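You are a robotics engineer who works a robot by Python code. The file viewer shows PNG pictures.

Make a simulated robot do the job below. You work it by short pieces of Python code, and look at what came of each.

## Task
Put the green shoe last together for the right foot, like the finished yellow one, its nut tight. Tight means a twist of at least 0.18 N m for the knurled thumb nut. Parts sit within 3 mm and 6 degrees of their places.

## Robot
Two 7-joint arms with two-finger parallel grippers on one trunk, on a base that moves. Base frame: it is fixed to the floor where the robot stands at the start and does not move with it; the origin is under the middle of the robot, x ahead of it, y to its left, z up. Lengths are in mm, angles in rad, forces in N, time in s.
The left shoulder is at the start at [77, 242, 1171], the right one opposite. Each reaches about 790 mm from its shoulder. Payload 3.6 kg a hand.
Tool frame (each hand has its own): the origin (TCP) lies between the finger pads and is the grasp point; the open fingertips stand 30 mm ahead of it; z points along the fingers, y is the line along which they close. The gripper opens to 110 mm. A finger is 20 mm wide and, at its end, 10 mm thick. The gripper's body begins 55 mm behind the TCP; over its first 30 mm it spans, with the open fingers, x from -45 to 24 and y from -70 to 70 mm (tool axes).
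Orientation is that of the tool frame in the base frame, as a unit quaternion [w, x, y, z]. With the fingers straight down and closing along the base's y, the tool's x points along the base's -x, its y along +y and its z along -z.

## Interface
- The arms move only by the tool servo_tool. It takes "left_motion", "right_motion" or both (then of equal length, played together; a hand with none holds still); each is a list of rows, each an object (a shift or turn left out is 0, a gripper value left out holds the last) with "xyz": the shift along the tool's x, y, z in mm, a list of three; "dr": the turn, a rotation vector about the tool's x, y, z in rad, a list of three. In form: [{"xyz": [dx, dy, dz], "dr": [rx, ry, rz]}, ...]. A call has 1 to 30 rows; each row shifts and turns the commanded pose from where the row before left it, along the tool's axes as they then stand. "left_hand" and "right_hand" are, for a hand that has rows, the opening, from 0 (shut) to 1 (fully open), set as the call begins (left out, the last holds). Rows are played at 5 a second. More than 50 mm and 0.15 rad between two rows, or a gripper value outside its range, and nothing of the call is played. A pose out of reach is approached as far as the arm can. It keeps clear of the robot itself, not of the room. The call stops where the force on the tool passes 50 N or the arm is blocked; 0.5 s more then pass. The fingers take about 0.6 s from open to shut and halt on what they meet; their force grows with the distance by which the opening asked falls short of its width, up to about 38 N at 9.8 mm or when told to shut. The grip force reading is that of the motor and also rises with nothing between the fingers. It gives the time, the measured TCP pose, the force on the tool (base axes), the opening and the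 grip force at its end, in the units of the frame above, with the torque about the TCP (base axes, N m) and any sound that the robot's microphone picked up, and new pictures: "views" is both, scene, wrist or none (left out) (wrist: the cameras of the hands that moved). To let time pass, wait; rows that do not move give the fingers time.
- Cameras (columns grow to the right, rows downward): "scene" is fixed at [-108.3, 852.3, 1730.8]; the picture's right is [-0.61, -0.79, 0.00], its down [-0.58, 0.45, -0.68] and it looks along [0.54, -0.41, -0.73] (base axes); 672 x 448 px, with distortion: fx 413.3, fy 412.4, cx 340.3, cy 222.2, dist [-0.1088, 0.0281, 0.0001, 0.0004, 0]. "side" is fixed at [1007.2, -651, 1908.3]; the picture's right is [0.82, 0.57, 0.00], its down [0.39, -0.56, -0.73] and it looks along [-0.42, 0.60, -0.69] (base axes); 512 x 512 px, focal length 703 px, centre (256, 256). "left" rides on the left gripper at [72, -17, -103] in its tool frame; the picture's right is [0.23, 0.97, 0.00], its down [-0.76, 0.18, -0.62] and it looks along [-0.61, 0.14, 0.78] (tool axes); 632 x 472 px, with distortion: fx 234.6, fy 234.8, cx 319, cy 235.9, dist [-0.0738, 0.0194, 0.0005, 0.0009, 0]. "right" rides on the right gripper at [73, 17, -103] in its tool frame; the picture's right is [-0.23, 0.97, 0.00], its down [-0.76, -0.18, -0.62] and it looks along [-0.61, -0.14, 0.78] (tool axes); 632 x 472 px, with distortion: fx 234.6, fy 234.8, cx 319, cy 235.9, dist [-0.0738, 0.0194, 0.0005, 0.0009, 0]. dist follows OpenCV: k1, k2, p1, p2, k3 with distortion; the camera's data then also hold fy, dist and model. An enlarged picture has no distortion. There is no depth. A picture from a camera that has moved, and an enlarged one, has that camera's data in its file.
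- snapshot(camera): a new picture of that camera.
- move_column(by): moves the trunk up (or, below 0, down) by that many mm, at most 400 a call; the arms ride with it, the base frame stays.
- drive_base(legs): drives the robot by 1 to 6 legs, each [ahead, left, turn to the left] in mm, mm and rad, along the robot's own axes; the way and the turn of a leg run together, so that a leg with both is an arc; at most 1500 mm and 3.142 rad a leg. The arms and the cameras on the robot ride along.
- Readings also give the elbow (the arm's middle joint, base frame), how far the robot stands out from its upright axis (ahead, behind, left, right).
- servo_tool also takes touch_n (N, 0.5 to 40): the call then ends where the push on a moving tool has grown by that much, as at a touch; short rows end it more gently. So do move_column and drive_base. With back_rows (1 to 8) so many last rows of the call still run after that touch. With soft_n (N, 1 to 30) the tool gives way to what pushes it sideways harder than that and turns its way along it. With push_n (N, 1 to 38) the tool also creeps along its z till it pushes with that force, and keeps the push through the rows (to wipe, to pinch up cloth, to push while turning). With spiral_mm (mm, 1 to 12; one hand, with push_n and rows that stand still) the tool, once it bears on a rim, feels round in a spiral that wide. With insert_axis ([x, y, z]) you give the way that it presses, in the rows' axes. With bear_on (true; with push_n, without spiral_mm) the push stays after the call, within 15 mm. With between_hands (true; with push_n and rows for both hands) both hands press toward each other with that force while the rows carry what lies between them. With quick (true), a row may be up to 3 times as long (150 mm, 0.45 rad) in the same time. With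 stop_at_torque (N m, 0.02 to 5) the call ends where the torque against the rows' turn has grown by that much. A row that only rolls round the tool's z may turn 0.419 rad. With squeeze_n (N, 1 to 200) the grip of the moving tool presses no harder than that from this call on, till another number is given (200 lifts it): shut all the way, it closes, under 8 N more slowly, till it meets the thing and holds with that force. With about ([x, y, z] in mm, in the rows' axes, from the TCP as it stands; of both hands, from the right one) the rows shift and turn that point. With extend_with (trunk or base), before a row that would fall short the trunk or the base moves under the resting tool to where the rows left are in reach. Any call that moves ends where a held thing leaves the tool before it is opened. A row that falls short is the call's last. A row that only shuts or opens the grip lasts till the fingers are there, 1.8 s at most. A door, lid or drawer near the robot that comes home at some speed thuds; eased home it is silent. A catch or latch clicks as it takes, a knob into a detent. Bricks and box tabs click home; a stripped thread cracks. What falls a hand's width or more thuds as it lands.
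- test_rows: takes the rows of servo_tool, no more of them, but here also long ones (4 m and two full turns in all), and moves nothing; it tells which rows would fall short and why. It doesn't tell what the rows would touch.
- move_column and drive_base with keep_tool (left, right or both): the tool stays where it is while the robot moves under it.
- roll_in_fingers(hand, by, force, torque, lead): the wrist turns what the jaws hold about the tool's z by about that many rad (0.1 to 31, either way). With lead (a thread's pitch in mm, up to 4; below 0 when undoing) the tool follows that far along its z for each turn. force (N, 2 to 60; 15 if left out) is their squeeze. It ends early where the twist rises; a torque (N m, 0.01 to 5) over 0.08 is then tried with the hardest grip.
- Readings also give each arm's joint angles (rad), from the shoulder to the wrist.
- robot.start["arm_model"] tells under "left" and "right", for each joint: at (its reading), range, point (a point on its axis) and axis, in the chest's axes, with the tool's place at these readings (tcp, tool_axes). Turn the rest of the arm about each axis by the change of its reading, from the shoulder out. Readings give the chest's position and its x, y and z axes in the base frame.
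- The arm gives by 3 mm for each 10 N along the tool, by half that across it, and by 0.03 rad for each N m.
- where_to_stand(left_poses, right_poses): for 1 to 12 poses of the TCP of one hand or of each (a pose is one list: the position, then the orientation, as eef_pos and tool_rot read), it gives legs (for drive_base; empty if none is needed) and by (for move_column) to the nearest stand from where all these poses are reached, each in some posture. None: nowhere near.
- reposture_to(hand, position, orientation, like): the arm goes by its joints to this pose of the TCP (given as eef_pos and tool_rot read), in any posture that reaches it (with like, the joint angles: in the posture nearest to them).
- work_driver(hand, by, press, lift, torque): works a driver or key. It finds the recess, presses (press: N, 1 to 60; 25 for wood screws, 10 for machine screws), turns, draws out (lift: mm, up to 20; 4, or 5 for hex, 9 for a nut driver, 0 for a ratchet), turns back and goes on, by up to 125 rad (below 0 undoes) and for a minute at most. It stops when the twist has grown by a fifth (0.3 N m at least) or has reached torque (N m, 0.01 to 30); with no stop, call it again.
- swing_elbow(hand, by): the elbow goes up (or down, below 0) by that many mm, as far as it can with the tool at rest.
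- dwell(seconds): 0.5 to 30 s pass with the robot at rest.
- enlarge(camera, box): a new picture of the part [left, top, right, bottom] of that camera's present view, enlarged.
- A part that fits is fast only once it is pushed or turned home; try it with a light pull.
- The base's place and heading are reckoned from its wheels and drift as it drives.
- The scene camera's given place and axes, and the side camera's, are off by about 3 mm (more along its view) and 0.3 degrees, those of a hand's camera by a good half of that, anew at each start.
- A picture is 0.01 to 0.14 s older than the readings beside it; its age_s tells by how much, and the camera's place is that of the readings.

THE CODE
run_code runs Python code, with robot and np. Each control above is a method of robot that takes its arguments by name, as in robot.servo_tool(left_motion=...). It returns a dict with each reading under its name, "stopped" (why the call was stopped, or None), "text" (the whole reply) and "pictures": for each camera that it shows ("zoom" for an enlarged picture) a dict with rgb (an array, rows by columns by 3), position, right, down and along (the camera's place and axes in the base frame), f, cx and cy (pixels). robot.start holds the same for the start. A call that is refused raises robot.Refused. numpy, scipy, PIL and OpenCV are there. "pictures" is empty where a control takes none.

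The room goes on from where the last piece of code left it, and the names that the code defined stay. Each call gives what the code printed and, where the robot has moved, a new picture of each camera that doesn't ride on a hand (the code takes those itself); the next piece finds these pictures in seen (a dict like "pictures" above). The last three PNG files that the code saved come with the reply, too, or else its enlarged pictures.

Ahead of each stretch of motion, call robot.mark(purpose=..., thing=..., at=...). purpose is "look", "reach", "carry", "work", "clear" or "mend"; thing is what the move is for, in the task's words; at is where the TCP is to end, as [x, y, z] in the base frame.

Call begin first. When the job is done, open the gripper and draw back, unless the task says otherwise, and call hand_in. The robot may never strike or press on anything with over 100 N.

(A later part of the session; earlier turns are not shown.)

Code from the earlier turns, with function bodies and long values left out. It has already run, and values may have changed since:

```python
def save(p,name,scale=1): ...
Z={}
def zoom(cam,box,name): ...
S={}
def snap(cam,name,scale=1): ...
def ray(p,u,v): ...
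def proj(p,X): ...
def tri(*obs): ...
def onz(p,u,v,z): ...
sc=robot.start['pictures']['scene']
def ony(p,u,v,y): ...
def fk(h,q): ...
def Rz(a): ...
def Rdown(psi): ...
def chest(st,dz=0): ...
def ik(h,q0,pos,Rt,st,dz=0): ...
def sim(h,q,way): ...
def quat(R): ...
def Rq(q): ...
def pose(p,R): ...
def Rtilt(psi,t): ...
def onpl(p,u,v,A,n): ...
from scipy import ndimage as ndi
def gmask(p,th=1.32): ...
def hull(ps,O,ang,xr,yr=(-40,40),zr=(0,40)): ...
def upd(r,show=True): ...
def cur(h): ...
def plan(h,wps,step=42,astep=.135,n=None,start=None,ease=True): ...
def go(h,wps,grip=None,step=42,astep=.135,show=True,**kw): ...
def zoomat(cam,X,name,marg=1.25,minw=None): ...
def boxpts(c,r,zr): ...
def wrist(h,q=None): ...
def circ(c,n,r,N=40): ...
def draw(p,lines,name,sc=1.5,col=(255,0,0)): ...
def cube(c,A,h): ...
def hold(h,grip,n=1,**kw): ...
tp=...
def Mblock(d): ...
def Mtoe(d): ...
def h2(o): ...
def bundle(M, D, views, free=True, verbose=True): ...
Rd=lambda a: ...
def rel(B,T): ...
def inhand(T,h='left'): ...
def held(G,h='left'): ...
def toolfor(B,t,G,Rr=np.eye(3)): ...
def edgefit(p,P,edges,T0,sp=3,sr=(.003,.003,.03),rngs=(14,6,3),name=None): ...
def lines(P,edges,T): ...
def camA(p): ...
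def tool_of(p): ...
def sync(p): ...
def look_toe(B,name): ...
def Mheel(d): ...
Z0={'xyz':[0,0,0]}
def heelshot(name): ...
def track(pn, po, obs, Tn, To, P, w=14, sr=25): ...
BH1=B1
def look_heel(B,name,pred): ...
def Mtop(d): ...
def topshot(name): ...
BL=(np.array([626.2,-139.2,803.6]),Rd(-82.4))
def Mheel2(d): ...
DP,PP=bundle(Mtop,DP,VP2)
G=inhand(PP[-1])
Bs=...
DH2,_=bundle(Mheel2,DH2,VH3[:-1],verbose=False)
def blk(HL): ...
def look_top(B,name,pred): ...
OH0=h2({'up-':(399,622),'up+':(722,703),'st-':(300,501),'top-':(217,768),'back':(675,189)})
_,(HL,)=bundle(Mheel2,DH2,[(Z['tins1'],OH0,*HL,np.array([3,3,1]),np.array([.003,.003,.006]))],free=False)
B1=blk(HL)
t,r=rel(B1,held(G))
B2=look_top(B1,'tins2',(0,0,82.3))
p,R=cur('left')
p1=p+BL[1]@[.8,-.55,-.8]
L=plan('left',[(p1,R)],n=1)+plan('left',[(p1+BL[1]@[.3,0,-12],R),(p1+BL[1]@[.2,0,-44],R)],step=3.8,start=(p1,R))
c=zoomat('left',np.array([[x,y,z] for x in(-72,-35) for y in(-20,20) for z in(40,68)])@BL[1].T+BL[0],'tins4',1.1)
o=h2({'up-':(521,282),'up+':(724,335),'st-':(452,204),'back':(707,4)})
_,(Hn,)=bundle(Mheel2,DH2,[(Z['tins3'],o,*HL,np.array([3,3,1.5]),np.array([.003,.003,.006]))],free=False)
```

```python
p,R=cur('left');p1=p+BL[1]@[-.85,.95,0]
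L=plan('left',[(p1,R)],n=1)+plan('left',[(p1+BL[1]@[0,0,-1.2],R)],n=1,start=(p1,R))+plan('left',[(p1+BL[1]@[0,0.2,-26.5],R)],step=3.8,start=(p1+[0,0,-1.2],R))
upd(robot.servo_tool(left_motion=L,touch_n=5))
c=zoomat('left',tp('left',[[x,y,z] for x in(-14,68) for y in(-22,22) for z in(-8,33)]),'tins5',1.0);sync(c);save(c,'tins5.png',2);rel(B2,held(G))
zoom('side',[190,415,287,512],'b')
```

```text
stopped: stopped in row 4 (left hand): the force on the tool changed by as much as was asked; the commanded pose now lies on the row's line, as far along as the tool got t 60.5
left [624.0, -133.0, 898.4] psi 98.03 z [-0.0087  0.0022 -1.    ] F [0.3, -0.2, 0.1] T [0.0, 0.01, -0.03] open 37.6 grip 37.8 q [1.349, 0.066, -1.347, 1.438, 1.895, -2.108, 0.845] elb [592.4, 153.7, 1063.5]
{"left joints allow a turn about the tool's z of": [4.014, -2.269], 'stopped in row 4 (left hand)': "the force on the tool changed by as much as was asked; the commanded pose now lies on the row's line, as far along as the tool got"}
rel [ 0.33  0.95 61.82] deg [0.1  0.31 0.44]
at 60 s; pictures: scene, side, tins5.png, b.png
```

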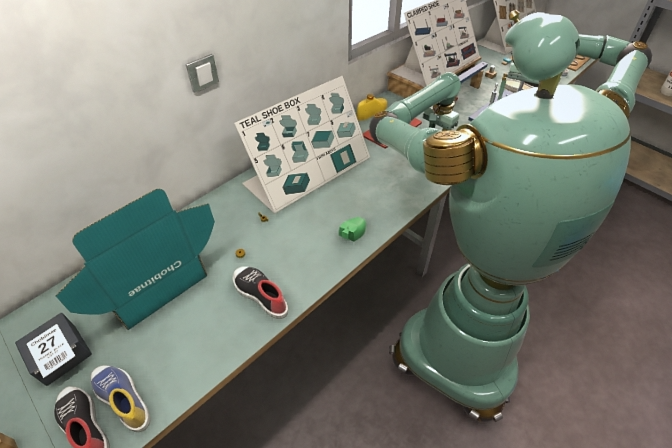

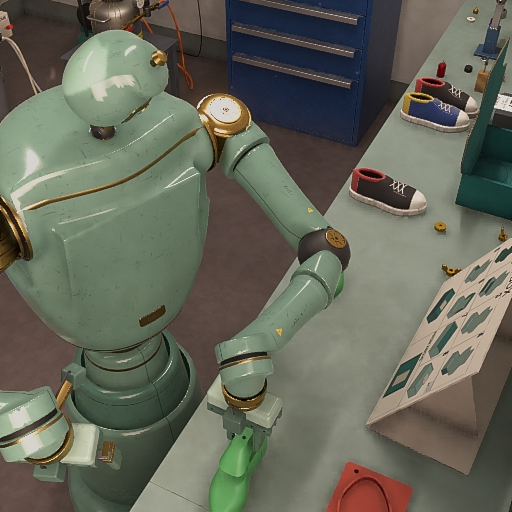

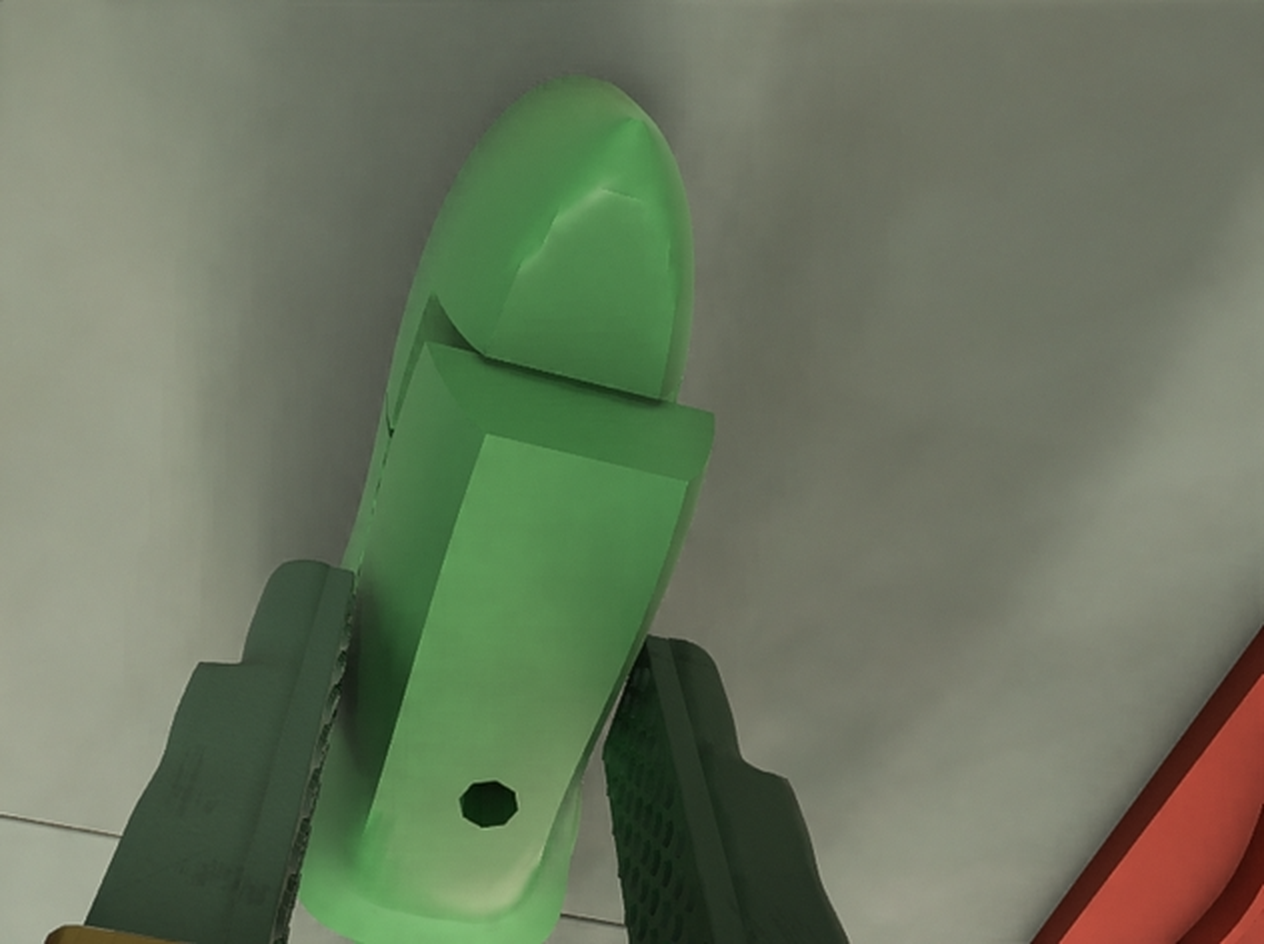

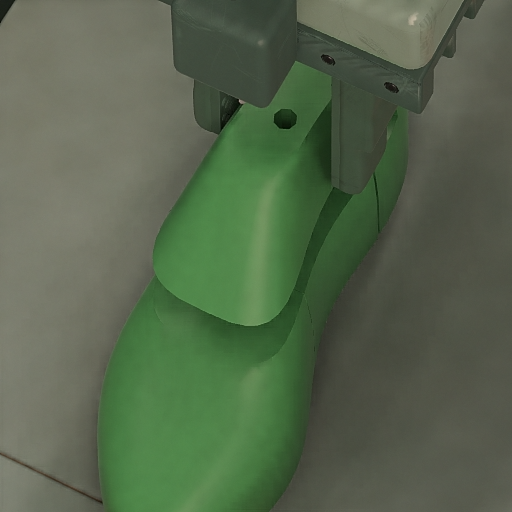

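```python
o=h2({'up-':(488,356),'up+':(660,398),'st-':(435,294),'back':(636,119)})
_,(Hn,)=bundle(Mheel2,DH2,[(Z['tins5'],o,*HL,np.array([3,3,1.5]),np.array([.003,.003,.006]))],free=False)
rel(blk(Hn),held(G));rel(Hn,held(G))
print('in-hand check',[(proj(Z['tins5'],held(G)[0]+held(G)[1]@Mtop(DP)[k])[0]*2+.5).round() for k in('bot-','bot+','up-','hole')])
for z in(89,90,91,92):print(z,Bs[1].T@(onpl(Z['b'],285.5,118.5,Bs[0]+Bs[1]@[0,0,z],Bs[1][:,2])-Bs[0]))
# hole and shank sizes
T=PP[-1];print([np.linalg.norm((T[1].T@(onpl(Z['top_h1'],u/2,v/2,T[0]+T[1]@[0,0,DP['H']],T[1][:,2])-T[0]))[:2]).round(2) for u,v in[(541,808),(572,823),(578,851),(558,879),(519,886),(487,870),(481,840),(502,813)]])
p_=Z['hins1']
draw(p_,[circ(BH1[0]+BH1[1]@[0,0,z],BH1[1][:,2],r) for z,r in[(39.5,3),(63,3),(81.5,2)]],'a.png',2)
c=zoomat('left',np.array([[x,y,z] for x in(-72,-35) for y in(-20,20) for z in(40,68)])@BL[1].T+BL[0],'tins6',1.1);sync(c);save(c,'tins6.png',2)
zoom('side',[208,420,278,490],'c');save(Z['c'],'c.png',2)
```

```text
[ 621.68 -114.11  803.22] yaw -81.11 up [0.0051 0.0065 1.    ] rms 0.95 max 2.1 sig [0.232 0.227 0.685 0.003 0.003 0.004]
rel [ 0.39 -0.09 62.91] deg [ 0.02  0.49 -0.72]
rel [25.79 -0.58 62.91] deg [ 0.02  0.49 -0.92]
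in-hand check [array([426., 341.]), array([714., 413.]), array([486., 434.]), array([489., 804.])]
89 [-0.25096936  0.47341111 89.03932194]
90 [ 0.30228244  0.79763346 90.03871791]
91 [ 0.84101823  1.02291507 91.03822375]
92 [ 1.39427003  1.34713742 92.03761973]
[np.float64(3.65), np.float64(3.98), np.float64(3.84), np.float64(3.89), np.float64(3.92), np.float64(3.92), np.float64(3.65), np.float64(3.72)]
at 60 s; pictures: a.png, tins6.png, c.png
```

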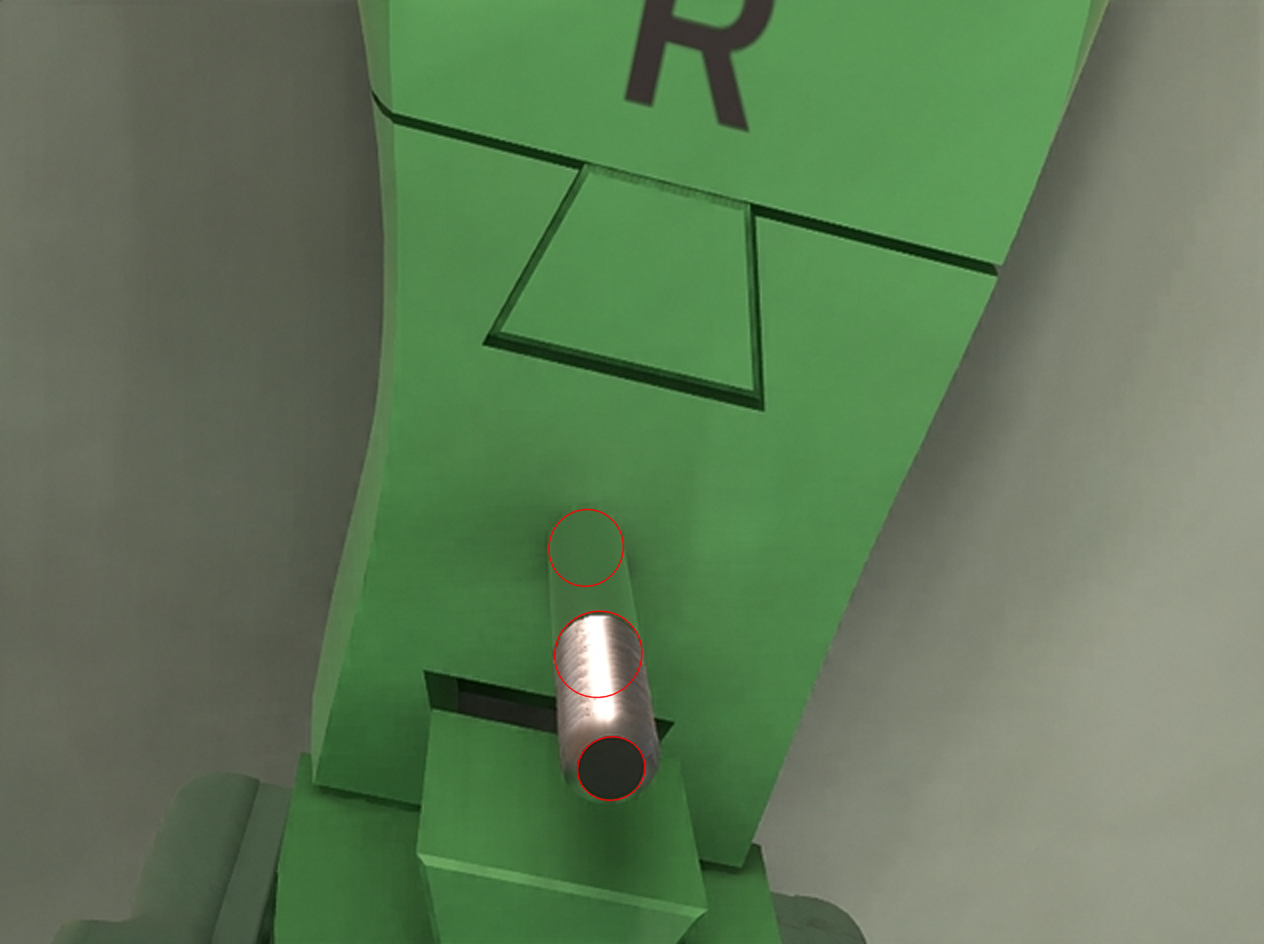

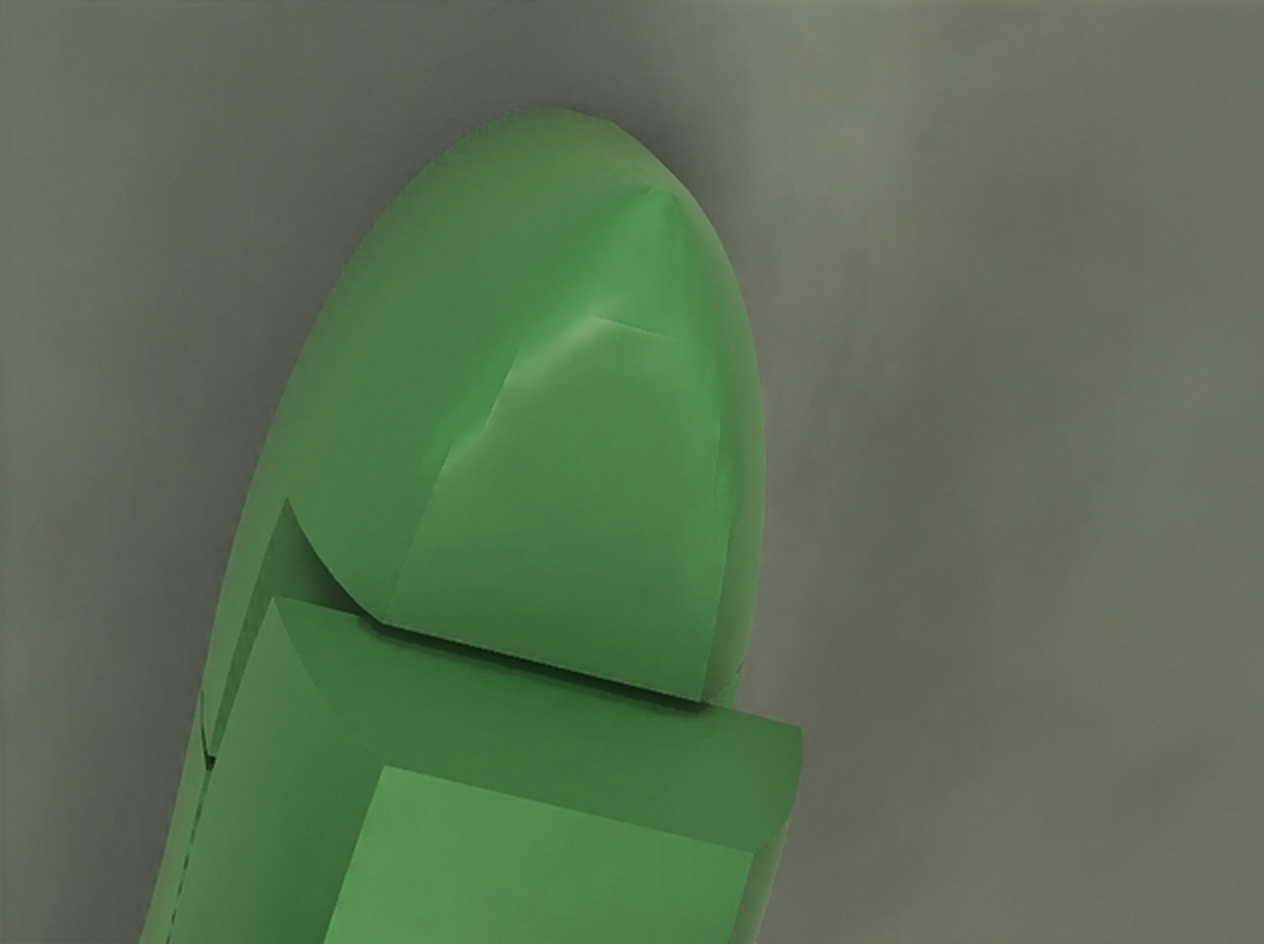

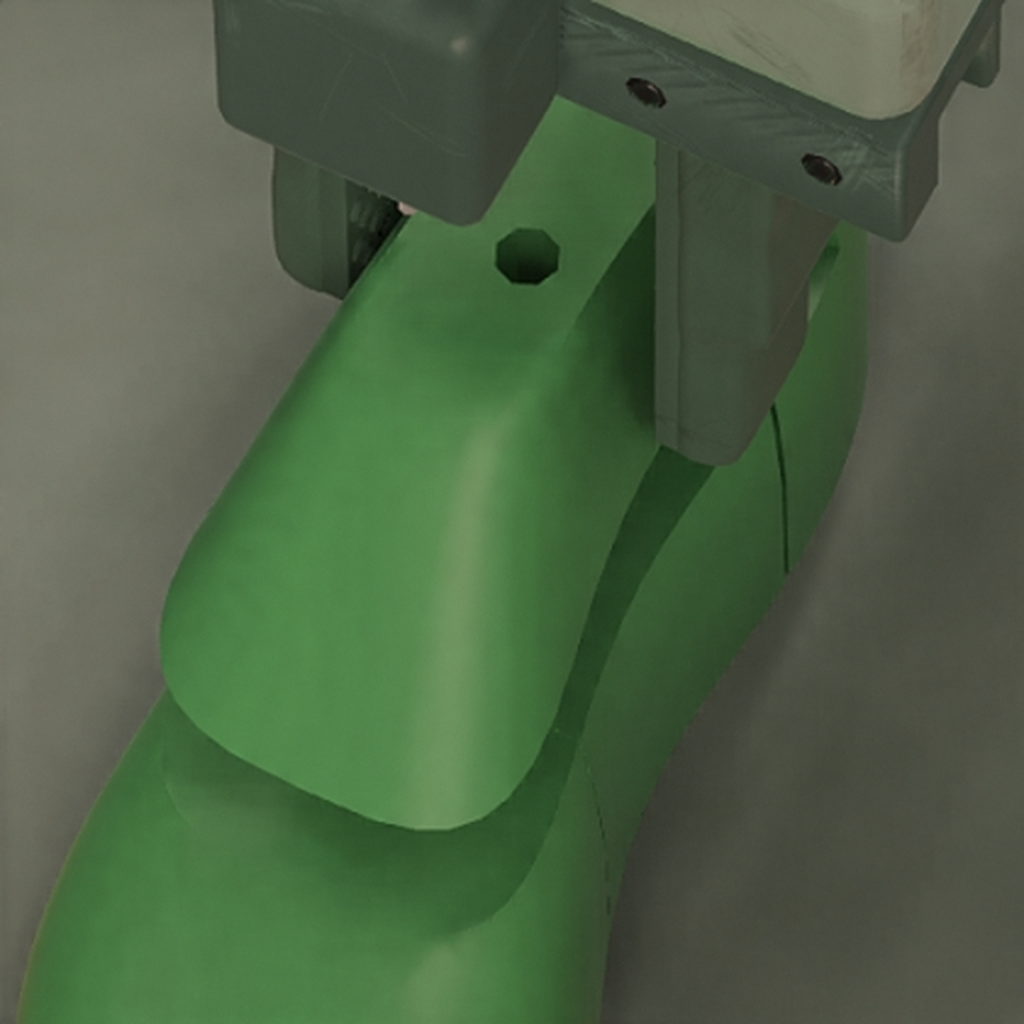

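```python
p,R=cur('left');p1=p+BL[1]@[-.2,-.4,0]
L=plan('left',[(p1,R)],n=1)+plan('left',[(p1+BL[1]@[0,0,-1.2],R)],n=1,start=(p1,R))+plan('left',[(p1+BL[1]@[0,0,-26.5],R)],step=3.2,start=(p1+[0,0,-1.2],R))
upd(robot.servo_tool(left_motion=L,touch_n=8))
c=zoomat('left',tp('left',[[x,y,z] for x in(-14,68) for y in(-22,22) for z in(-8,33)]),'tins7',1.0);sync(c);save(c,'tins7.png',2);rel(B2,held(G))
zoom('side',[190,415,287,512],'b')
```

```text
stopped: None t 62.9
left [623.9, -131.5, 875.4] psi 98.19 z [-0.0043  0.0011 -1.    ] F [-1.0, 1.4, 6.4] T [0.07, -0.07, 0.03] open 37.6 grip 38.1 q [1.3, 0.065, -1.354, 1.417, 1.819, -2.065, 0.801] elb [586.7, 151.3, 1050.7]
{"left joints allow a turn about the tool's z of": [3.84, -2.269]}
rel [-0.54  1.18 39.74] deg [0.23 0.19 0.37]
at 63 s; pictures: scene, side, tins7.png, b.png
```

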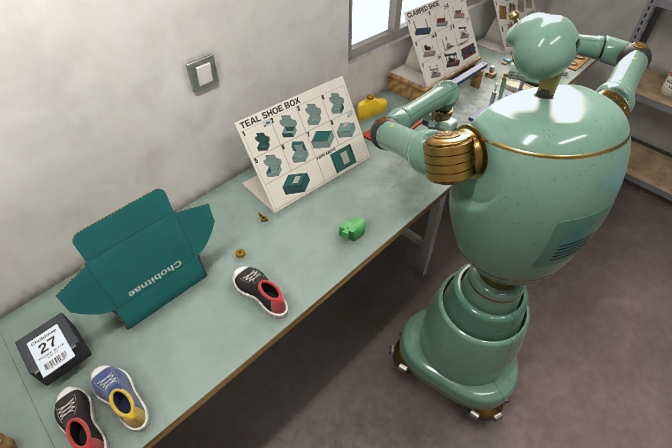

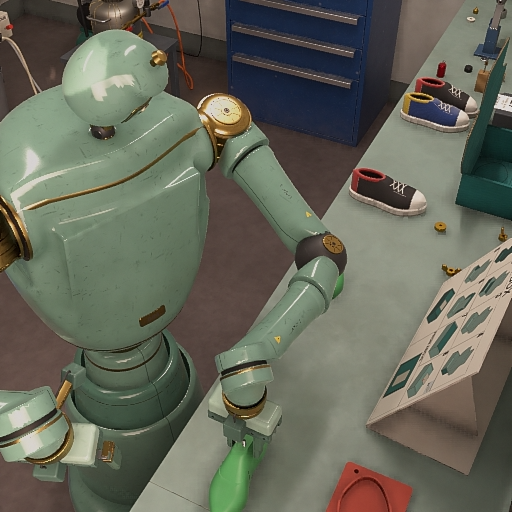

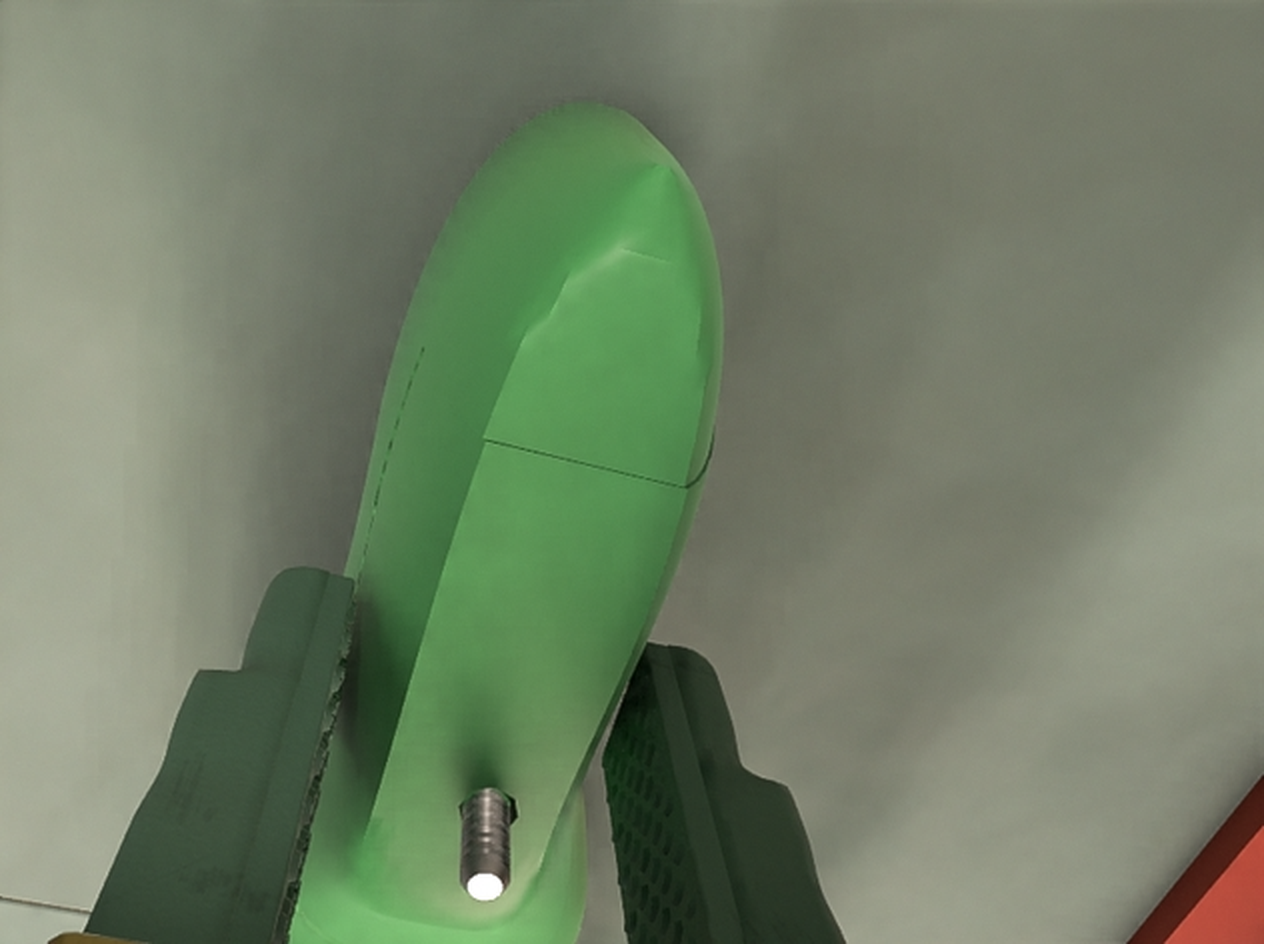

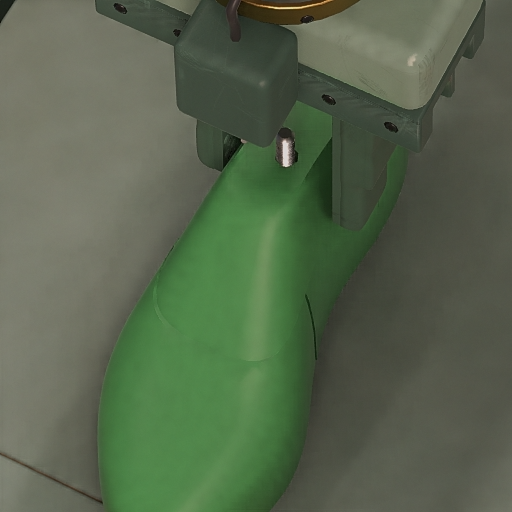

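```python
n1,n2=Z['nut_l1'],Z['nut_l2']
print(tri((n1,303,254),(n2,285,259)),onz(n1,303,254,817.2),onz(n2,285,259,817.2))
cN=onz(n1,303,254,817.2);print([np.linalg.norm((onz(n1,*q,816.8)-cN)[:2]).round(2) for q in[(185,228),(262,114),(422,275),(345,377),(205,148),(274,248),(331,262)]])
draw(n2,[circ(onz(n2,285,259,817.2)-[0,0,d],[0,0,1],r) for d,r in[(.4,14),(11,14),(0,3.3)]],'a.png',1.5)
print('stud',onz(Z['tins7'],485/2,886/2,885.5),held(G)[0])
snap('right','r1',1.5)
print('blue board',[onz(sc,330+u*270/672,20+v*180/448,805) for u,v in[(325,258),(490,213),(437,278),(456,227),(452,200)]])
print('bar legs',[onz(sc,330+u*270/672,20+v*180/448,800) for u,v in[(294,225),(352,183)]])
zoom('scene',[440,60,560,140],'c')
```

```text
(array([650.5, 630.5, 826. ]), [0.5, 0.5]) [647.7 632.5 817.2] [647.6 634.1 817.2]
[np.float64(13.57), np.float64(13.6), np.float64(13.7), np.float64(13.48), np.float64(13.46), np.float64(3.49), np.float64(3.03)]
stud [ 625.5 -139.1  885.5] [ 625.38694272 -138.45624014  844.1853967 ]
blue board [array([ 709.4, -378.8,  805. ]), array([ 631.1, -726.4,  805. ]), array([ 565.3, -483.3,  805. ]), array([ 639., -637.,  805.]), array([ 697.2, -706.3,  805. ])]
bar legs [array([ 811.3, -419.1,  800. ]), array([ 844.8, -611.5,  800. ])]
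at 63 s; pictures: a.png, r1.png, c.png
```

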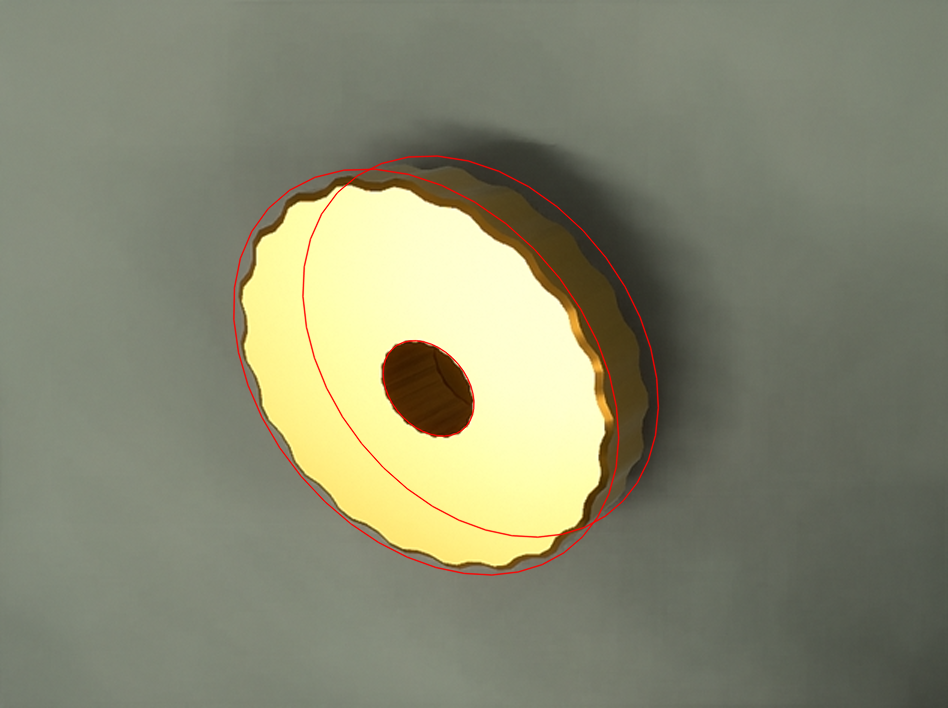

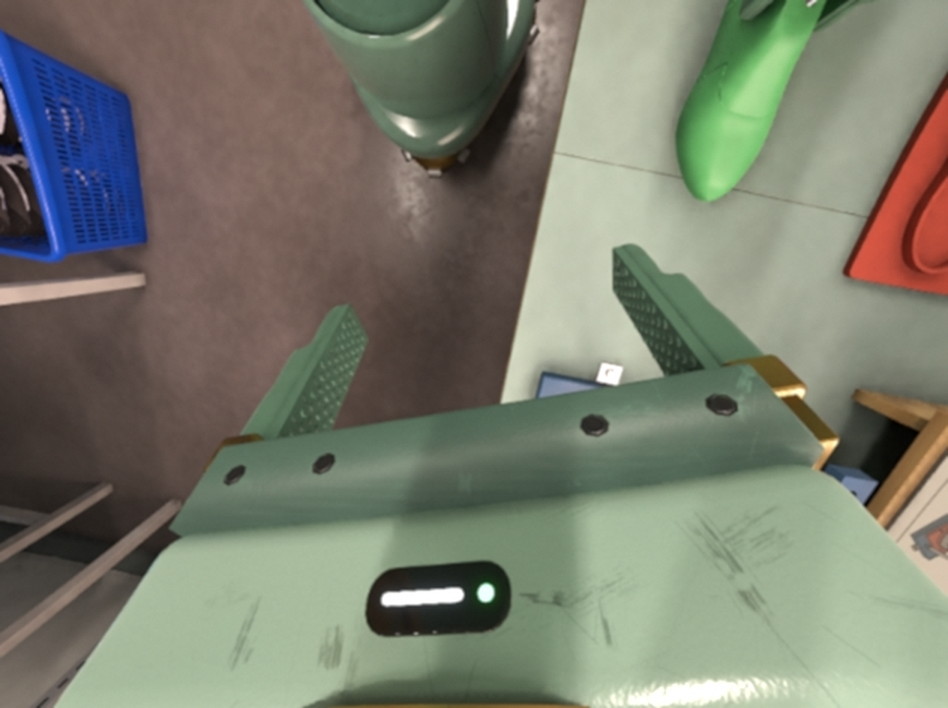

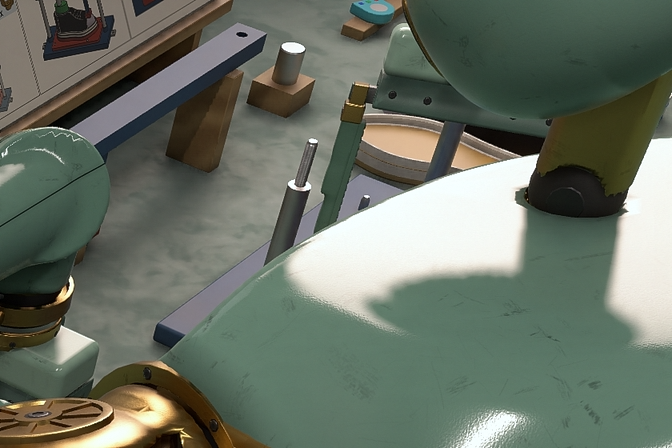

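```python
Z['post_sc']=Z['c']
print('shoulder',tri((Z['c'],299,185),(S['r1'],610/1.5,374/1.5)))
X=tri((Z['c'],299,185),(S['r1'],610/1.5,374/1.5))[0]
print([onz(Z['c'],313,142,z) for z in(940,960,980,1000)])
print('board corner',onz(S['r1'],543/1.5,373/1.5,815),onz(Z['c'],156,325,815))
zoom('right',[340,215,450,290],'a')
zoom('side',[0,330,182,512],'b')
print([x.round(2) for x in wrist('right')])
```

```text
shoulder (array([ 577.2, -371.9, 1001.5]), [18.5, 18.5])
[array([ 692. , -537.1,  940. ]), array([ 671.8, -501.9,  960. ]), array([ 651.5, -466.8,  980. ]), array([ 631.3, -431.7, 1000. ])]
board corner [ 573.8 -451.1  815. ] [ 712.5 -428.4  815. ]
[array([ 528.94, -427.73, 1208.95]), array([ 0.88,  0.47, -0.05]), array([ 0.65, -0.23, -0.72]), array([-0.17,  0.29, -0.94])]
at 63 s; pictures: a.png, b.png
```

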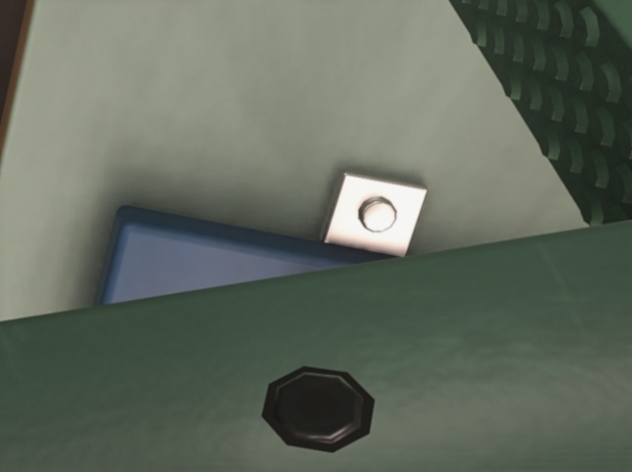

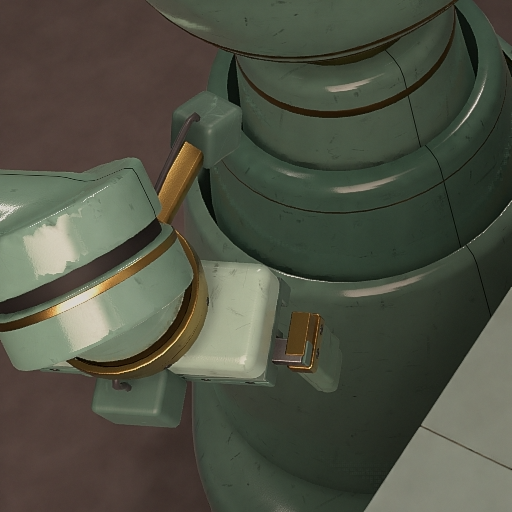

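```python
BL=(np.array([625.7,-139,803.5]),Rd(-82.2))
RH=Rtilt(97.8,55);ph=BL[0]+BL[1]@[80,1.3,29.5]
NUT=np.array([647.6,633.3,812.]);RN=Rtilt(250,-17);pn=NUT-26*RN[:,2]
p,R=cur('left')
L=plan('left',[(p+[0,0,35],R),(p+[-3,35,65],Rdown(104)),((610,500,925),Rtilt(236,-14)),(pn-62*RN[:,2],RN),(pn-35*RN[:,2],RN)],step=42)
Rr=plan('right',[((560,-290,990),Rtilt(108,40)),(ph+[-4,0,85],RH),(ph+[0,0,42],RH)],n=len(L))
t=robot.test_rows(left_motion=L,right_motion=Rr)['text'];print(len(L),t,pn,ph)
if 'every row is in reach' in t:
    robot.mark(purpose='clear',thing='green top piece',at=[624,-131,915])
    hold('left',48,1)
    robot.mark(purpose='reach',thing='knurled thumb nut',at=pn.round(1).tolist())
    upd(robot.servo_tool(left_motion=L,right_motion=Rr,right_hand=88/110),'both')
    c=zoomat('left',boxpts(NUT,32,(803,830)),'nut_l3',1.0);sync(c)
    zoom('scene',[150,130,330,280],'a')
    zoomat('right',np.array([[x,y,z] for x in(0,110) for y in(-45,45) for z in(0,45)])@BL[1].T+BL[0],'r2',1.0);save(Z['r2'],'r2.png',1.5)
```

```text
24 every row is in reach [645.00007768 626.15677213 836.86392366] [ 637.84521799 -218.08339699  833.        ]
stopped: None t 63.9
left [624.0, -131.5, 874.9] psi 98.19 z [-0.0043  0.0011 -1.    ] F [-0.6, -0.3, -0.5] T [0.0, -0.01, -0.04] open 48.0 grip 0.0 q [1.299, 0.066, -1.354, 1.419, 1.82, -2.065, 0.801] elb [586.4, 152.9, 1048.3]
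{'left_mean force': [0.07, 0.15, 0.55], 'right_mean force': [0.31, -0.01, 0.19], "left joints allow a turn about the tool's z of": [3.84, -2.269]}
stopped: None t 69.9
left [640.5, 616.5, 869.4] psi -110.02 z [ 0.1001  0.2777 -0.9554] F [-0.7, 0.3, -0.1] T [0.01, -0.03, 0.01] open 48.0 grip 0.0 q [1.33, 1.749, -1.655, 1.552, 1.655, -1.203, 1.745] elb [365.4, 541.1, 1181.8]
right [637.8, -219.7, 874.0] psi 97.79 z [-0.1073  0.8122 -0.5734] F [0.3, 0.5, 0.0] T [0.02, 0.03, -0.01] open 88.0 grip 0.0 q [1.225, 0.614, -1.33, 1.239, 2.634, -1.522, 1.986] elb [387.8, -448.2, 1047.6]
{"left joints allow a turn about the tool's z of": [4.712, -1.222], "right joints allow a turn about the tool's z of": [1.222, -5.76]}
at 70 s; pictures: scene, side, nut_l3.png, a.png, r2.png
```

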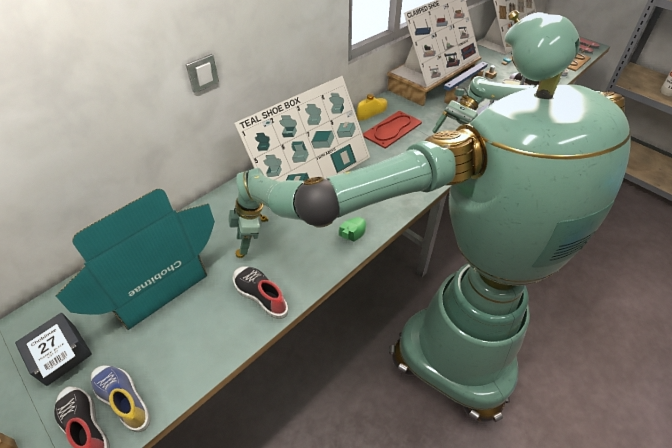

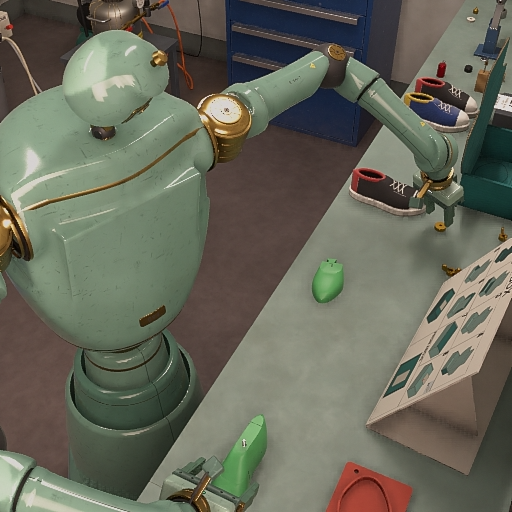

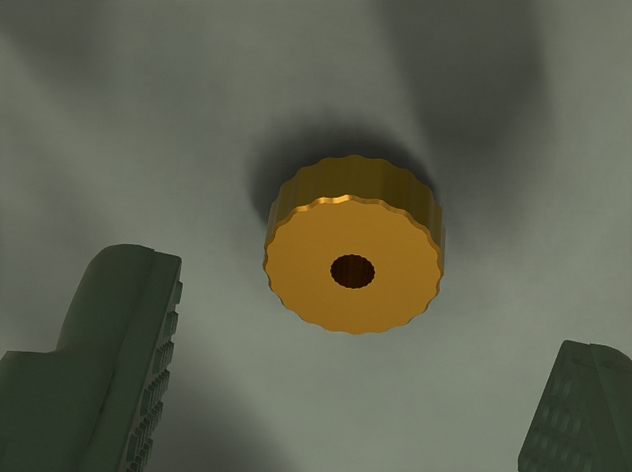

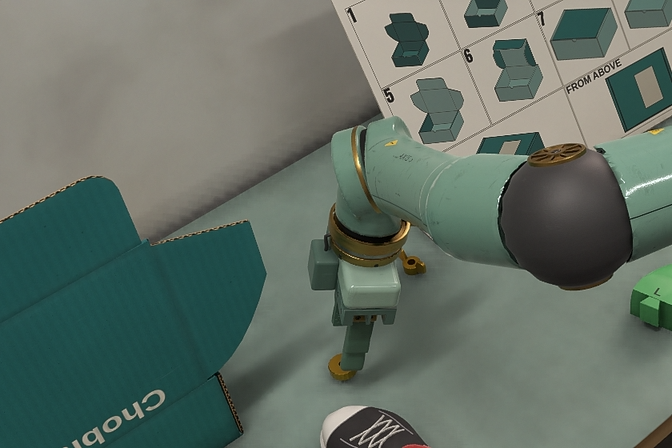

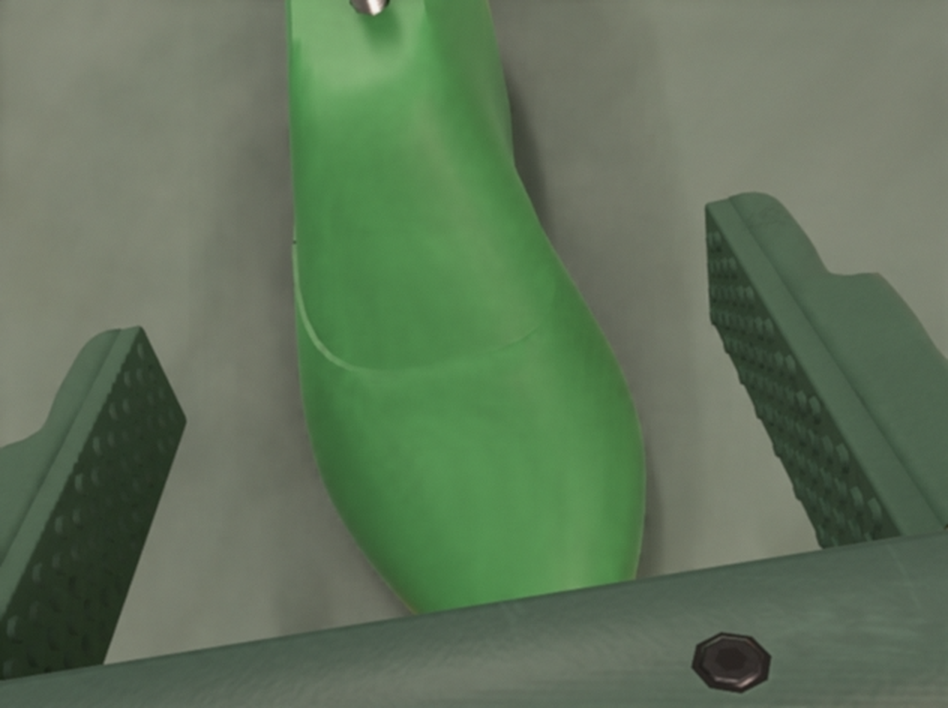

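```python
c=Z['nut_l3'];print(tri((c,353,271.5),(n1,303,254),(n2,285,259)),onz(c,353,271.5,817.2))
cN=onz(c,353,271.5,817.2);print([np.linalg.norm((onz(c,*q,816.8)-cN)[:2]).round(2) for q in[(263,268),(445,262),(357,335),(348,195)]],[ (z,np.linalg.norm((onz(c,352,155,z)-cN)[:2]).round(2)) for z in(805,806,807,808)])
r2=Z['r2']
for q in[(303,400),(318,470),(345,525),(620,365),(640,430),(645,490),(637,570)]:
    print(BL[1].T@(onz(r2,q[0]/1.5,q[1]/1.5,815)-BL[0]))
print('R tcp',BL[1].T@(cur('right')[0]-BL[0]))
# fingertip corners in tool frame
pr,Rr_=cur('right')
for q,y in[((140,327),-44),((707,206),44)]: print(Rr_.T@(onpl(r2,q[0]/1.5,q[1]/1.5,pr+Rr_@[0,0,30],Rr_[:,2])-pr))
print([x.round(2) for x in wrist('right')])
zoom('scene',[420,55,540,135],'a')
zoom('side',[200,405,290,495],'last_side2')
```

```text
(array([647.7, 633.2, 817.1]), [0.3, 0.6, 0.9]) [647.8 632.8 817.2]
[np.float64(13.76), np.float64(14.11), np.float64(13.76), np.float64(13.95)] [(805, np.float64(11.82)), (806, np.float64(12.63)), (807, np.float64(13.34)), (808, np.float64(14.05))]
[ 48.48565674 -32.88451141  11.5       ]
[ 64.56968857 -31.15132931  11.5       ]
[ 77.18745286 -26.7227828   11.5       ]
[54.29963455 33.13728547 11.5       ]
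[68.60439415 34.40766054 11.5       ]
[80.61958613 32.96365168 11.5       ]
[95.65046028 28.48226549 11.5       ]
R tcp [81.59550915  1.03580217 70.5       ]
[  9.55314805 -46.24256961  30.03900995]
[ 9.67017909 44.66670497 30.02903767]
[array([ 657.84, -374.11,  983.44]), array([ 0.92,  0.35, -0.19]), array([ 0.35,  0.  , -0.94]), array([-0.11,  0.81, -0.57])]
at 70 s; pictures: a.png, last_side2.png
```

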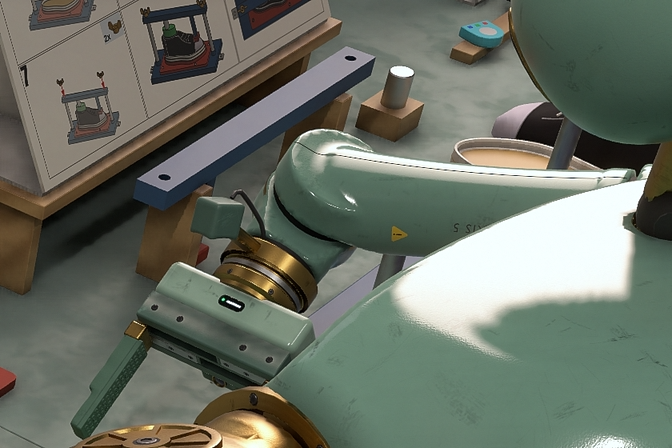

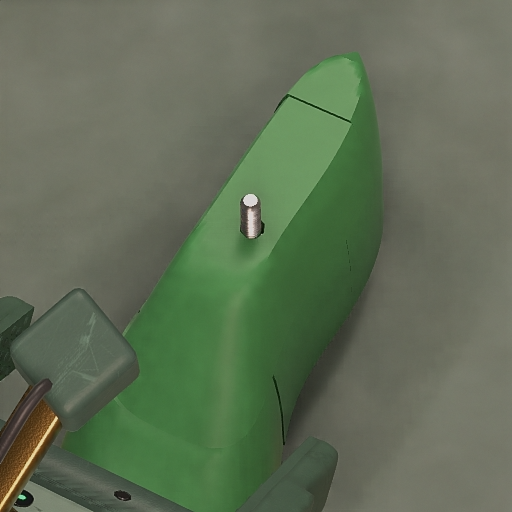

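```python
NUT=np.array([647.8,632.9,812.3]);pn=NUT-26*RN[:,2]
L=plan('left',[(pn,RN)],n=5);Rr=plan('right',[(ph+BL[1]@[0,.3,0],RH)],n=5)
upd(robot.servo_tool(left_motion=L,right_motion=Rr,left_hand=40/110,right_hand=80/110),'both')
c=zoomat('left',boxpts(NUT,26,(803,825)),'nut_l4',1.0);sync(c)
zoomat('right',np.array([[x,y,z] for x in(0,110) for y in(-45,45) for z in(0,45)])@BL[1].T+BL[0],'r3',1.0);
def holec(c,guess,r=45):
    im=c['rgb'].astype(float);m=im.sum(2);u,v=np.round(guess).astype(int);sub=m[v-r:v+r,u-r:u+r]
    th=(np.median(sub[sub>np.percentile(sub,60)])*.55);lab,n=ndi.label(sub<th);best=None
    for i in range(1,n+1):
        yy,xx=np.nonzero(lab==i)
        if len(xx)>150 and xx.min()>0 and yy.min()>0 and xx.max()<2*r-1 and yy.max()<2*r-1: best=(xx.mean()+u-r,yy.mean()+v-r)
    return best
hc=holec(c,proj(c,[647.8,632.9,817.2])[0],55);print(hc);X=onz(c,*hc,817.2);print(X,inhand((X-[0,0,5],np.eye(3)))[0])
assert np.linalg.norm(X[:2]-NUT[:2])<4
upd(robot.servo_tool(left_motion=[Z0],right_motion=[Z0],left_hand=0,right_hand=0),'both')
c=zoomat('left',boxpts(NUT,26,(803,825)),'nut_l5',1.0);sync(c)
zoom('side',[200,405,290,495],'last_side3')
```

```text
stopped: None t 71.4
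left [645.1, 625.9, 835.4] psi -110.19 z [ 0.1005  0.2775 -0.9555] F [-0.2, 0.4, 0.7] T [-0.06, -0.03, 0.0] open 39.5 grip 0.1 q [1.283, 1.672, -1.712, 1.438, 1.644, -1.072, 1.686] elb [382.0, 537.6, 1170.5]
right [637.4, -217.9, 832.0] psi 97.98 z [-0.113   0.8126 -0.5718] F [0.5, -0.1, 0.2] T [0.04, 0.01, 0.02] open 80.0 grip 0.0 q [1.161, 0.559, -1.326, 1.129, 2.609, -1.517, 1.894] elb [387.8, -431.9, 1029.9]
{"left joints allow a turn about the tool's z of": [4.538, -1.222], "right joints allow a turn about the tool's z of": [1.222, -5.585]}
(np.float64(341.5248742314142), np.float64(281.1246506428172))
[648.7 631.5 817.2] [ 0.95034446 -0.65904343 24.66170057]
stopped: None t 72.3
left [645.5, 626.0, 835.7] psi -110.20 z [ 0.0989  0.2764 -0.9559] F [0.4, 0.6, -0.3] T [0.0, 0.0, -0.02] open 25.4 grip 37.8 q [1.283, 1.672, -1.712, 1.436, 1.648, -1.073, 1.684] elb [384.2, 536.7, 1166.7]
right [637.6, -218.0, 832.4] psi 97.39 z [-0.1147  0.81   -0.5751] F [-0.5, -0.3, 1.3] T [-0.04, 0.06, -0.01] open 63.9 grip 38.6 q [1.164, 0.555, -1.328, 1.126, 2.609, -1.52, 1.899] elb [390.6, -430.9, 1028.9]
{'left_mean force': [-0.54, -0.16, 0.02], 'right_mean force': [-0.14, -0.2, 1.04], "left joints allow a turn about the tool's z of": [4.538, -1.222], "right joints allow a turn about the tool's z of": [1.222, -5.585]}
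at 72 s; pictures: scene, side, r3.png, nut_l5.png, last_side3.png
```

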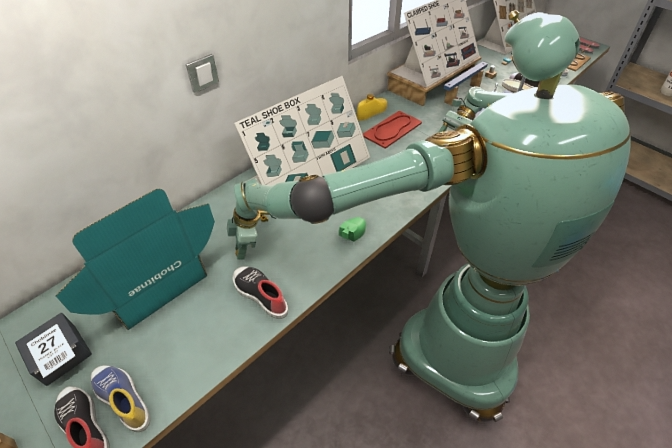

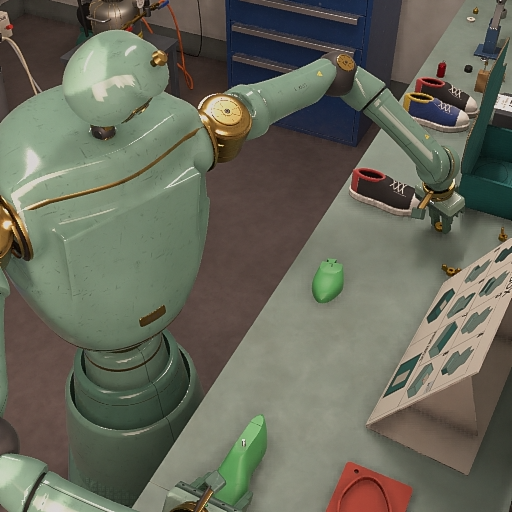

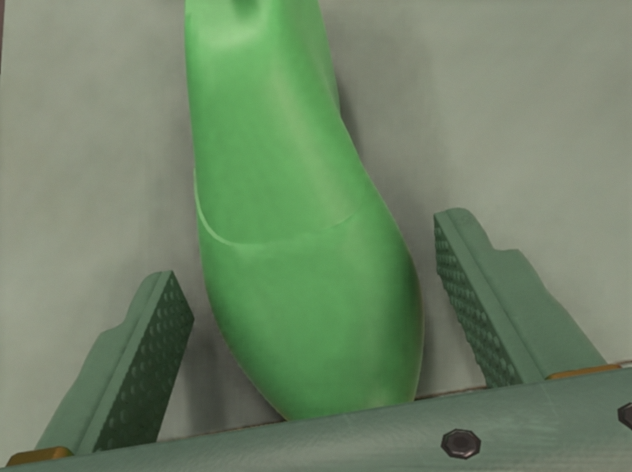

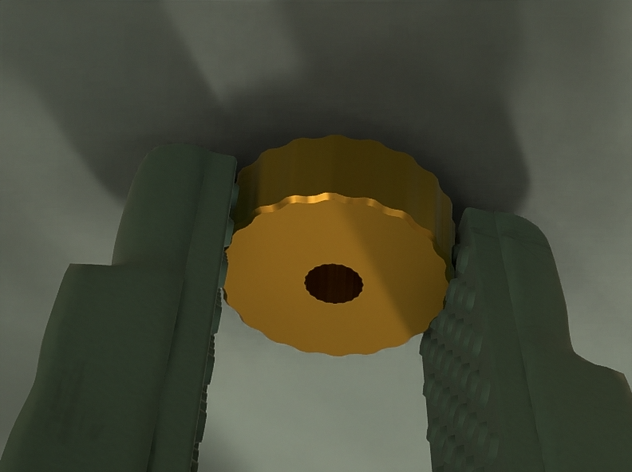

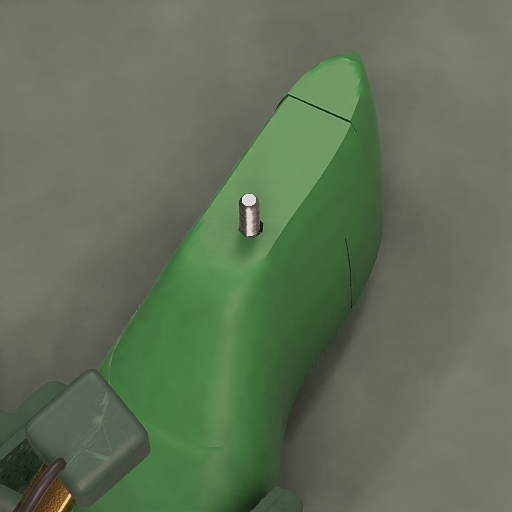

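```python
c=Z['top_l3'];pt,Rt=tool_of(c)
for z in(29,30,31): print(z,[(Rt.T@(onpl(c,q[0]/2,q[1]/2,pt+Rt@[0,0,z],Rt[:,2])-pt)).round(1) for q in[(867,581),(789,772),(229,441)]])
c=Z['nut_l5'];X=onz(c,333.5,283.5,817.2);print(inhand((X-[0,0,5],np.eye(3)))[0])
p,R=cur('left');d=np.array([-22,-78,0.])
robot.mark(purpose='carry',thing='knurled thumb nut',at=(p+d).round(1).tolist())
go('left',[(p+d*.12+[0,0,4],R),(p+d*.85+[0,0,4.5],R),(p+d+[0,0,.3],R)],step=22)
c=zoomat('left',boxpts(NUT+d,26,(803,825)),'nut_l6',1.0);sync(c);print(cur('left')[0]-p)
```

```text
29 [array([ 8., 26., 29.]), array([-11.9,  25.7,  29. ]), array([  8.4, -27.2,  29. ])]
30 [array([ 7.5, 26.3, 30. ]), array([-12.5,  26.1,  30. ]), array([  7.9, -27.2,  30. ])]
31 [array([ 7.1, 26.7, 31. ]), array([-13.2,  26.4,  31. ]), array([  7.4, -27.3,  31. ])]
[ 0.95267949 -0.94666598 25.14374867]
stopped: None t 73.7
left [623.8, 546.5, 836.2] psi -110.19 z [ 0.1005  0.2775 -0.9555] F [0.1, 0.2, -0.3] T [0.02, 0.0, 0.02] open 25.4 grip 38.1 q [1.236, 1.728, -1.67, 1.782, 1.482, -1.175, 2.056] elb [370.0, 538.3, 1176.2]
{"left joints allow a turn about the tool's z of": [5.061, -0.873]}
[-23.38628995 -78.35385082   0.31068632]
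at 74 s; pictures: scene, side, nut_l6.png
```

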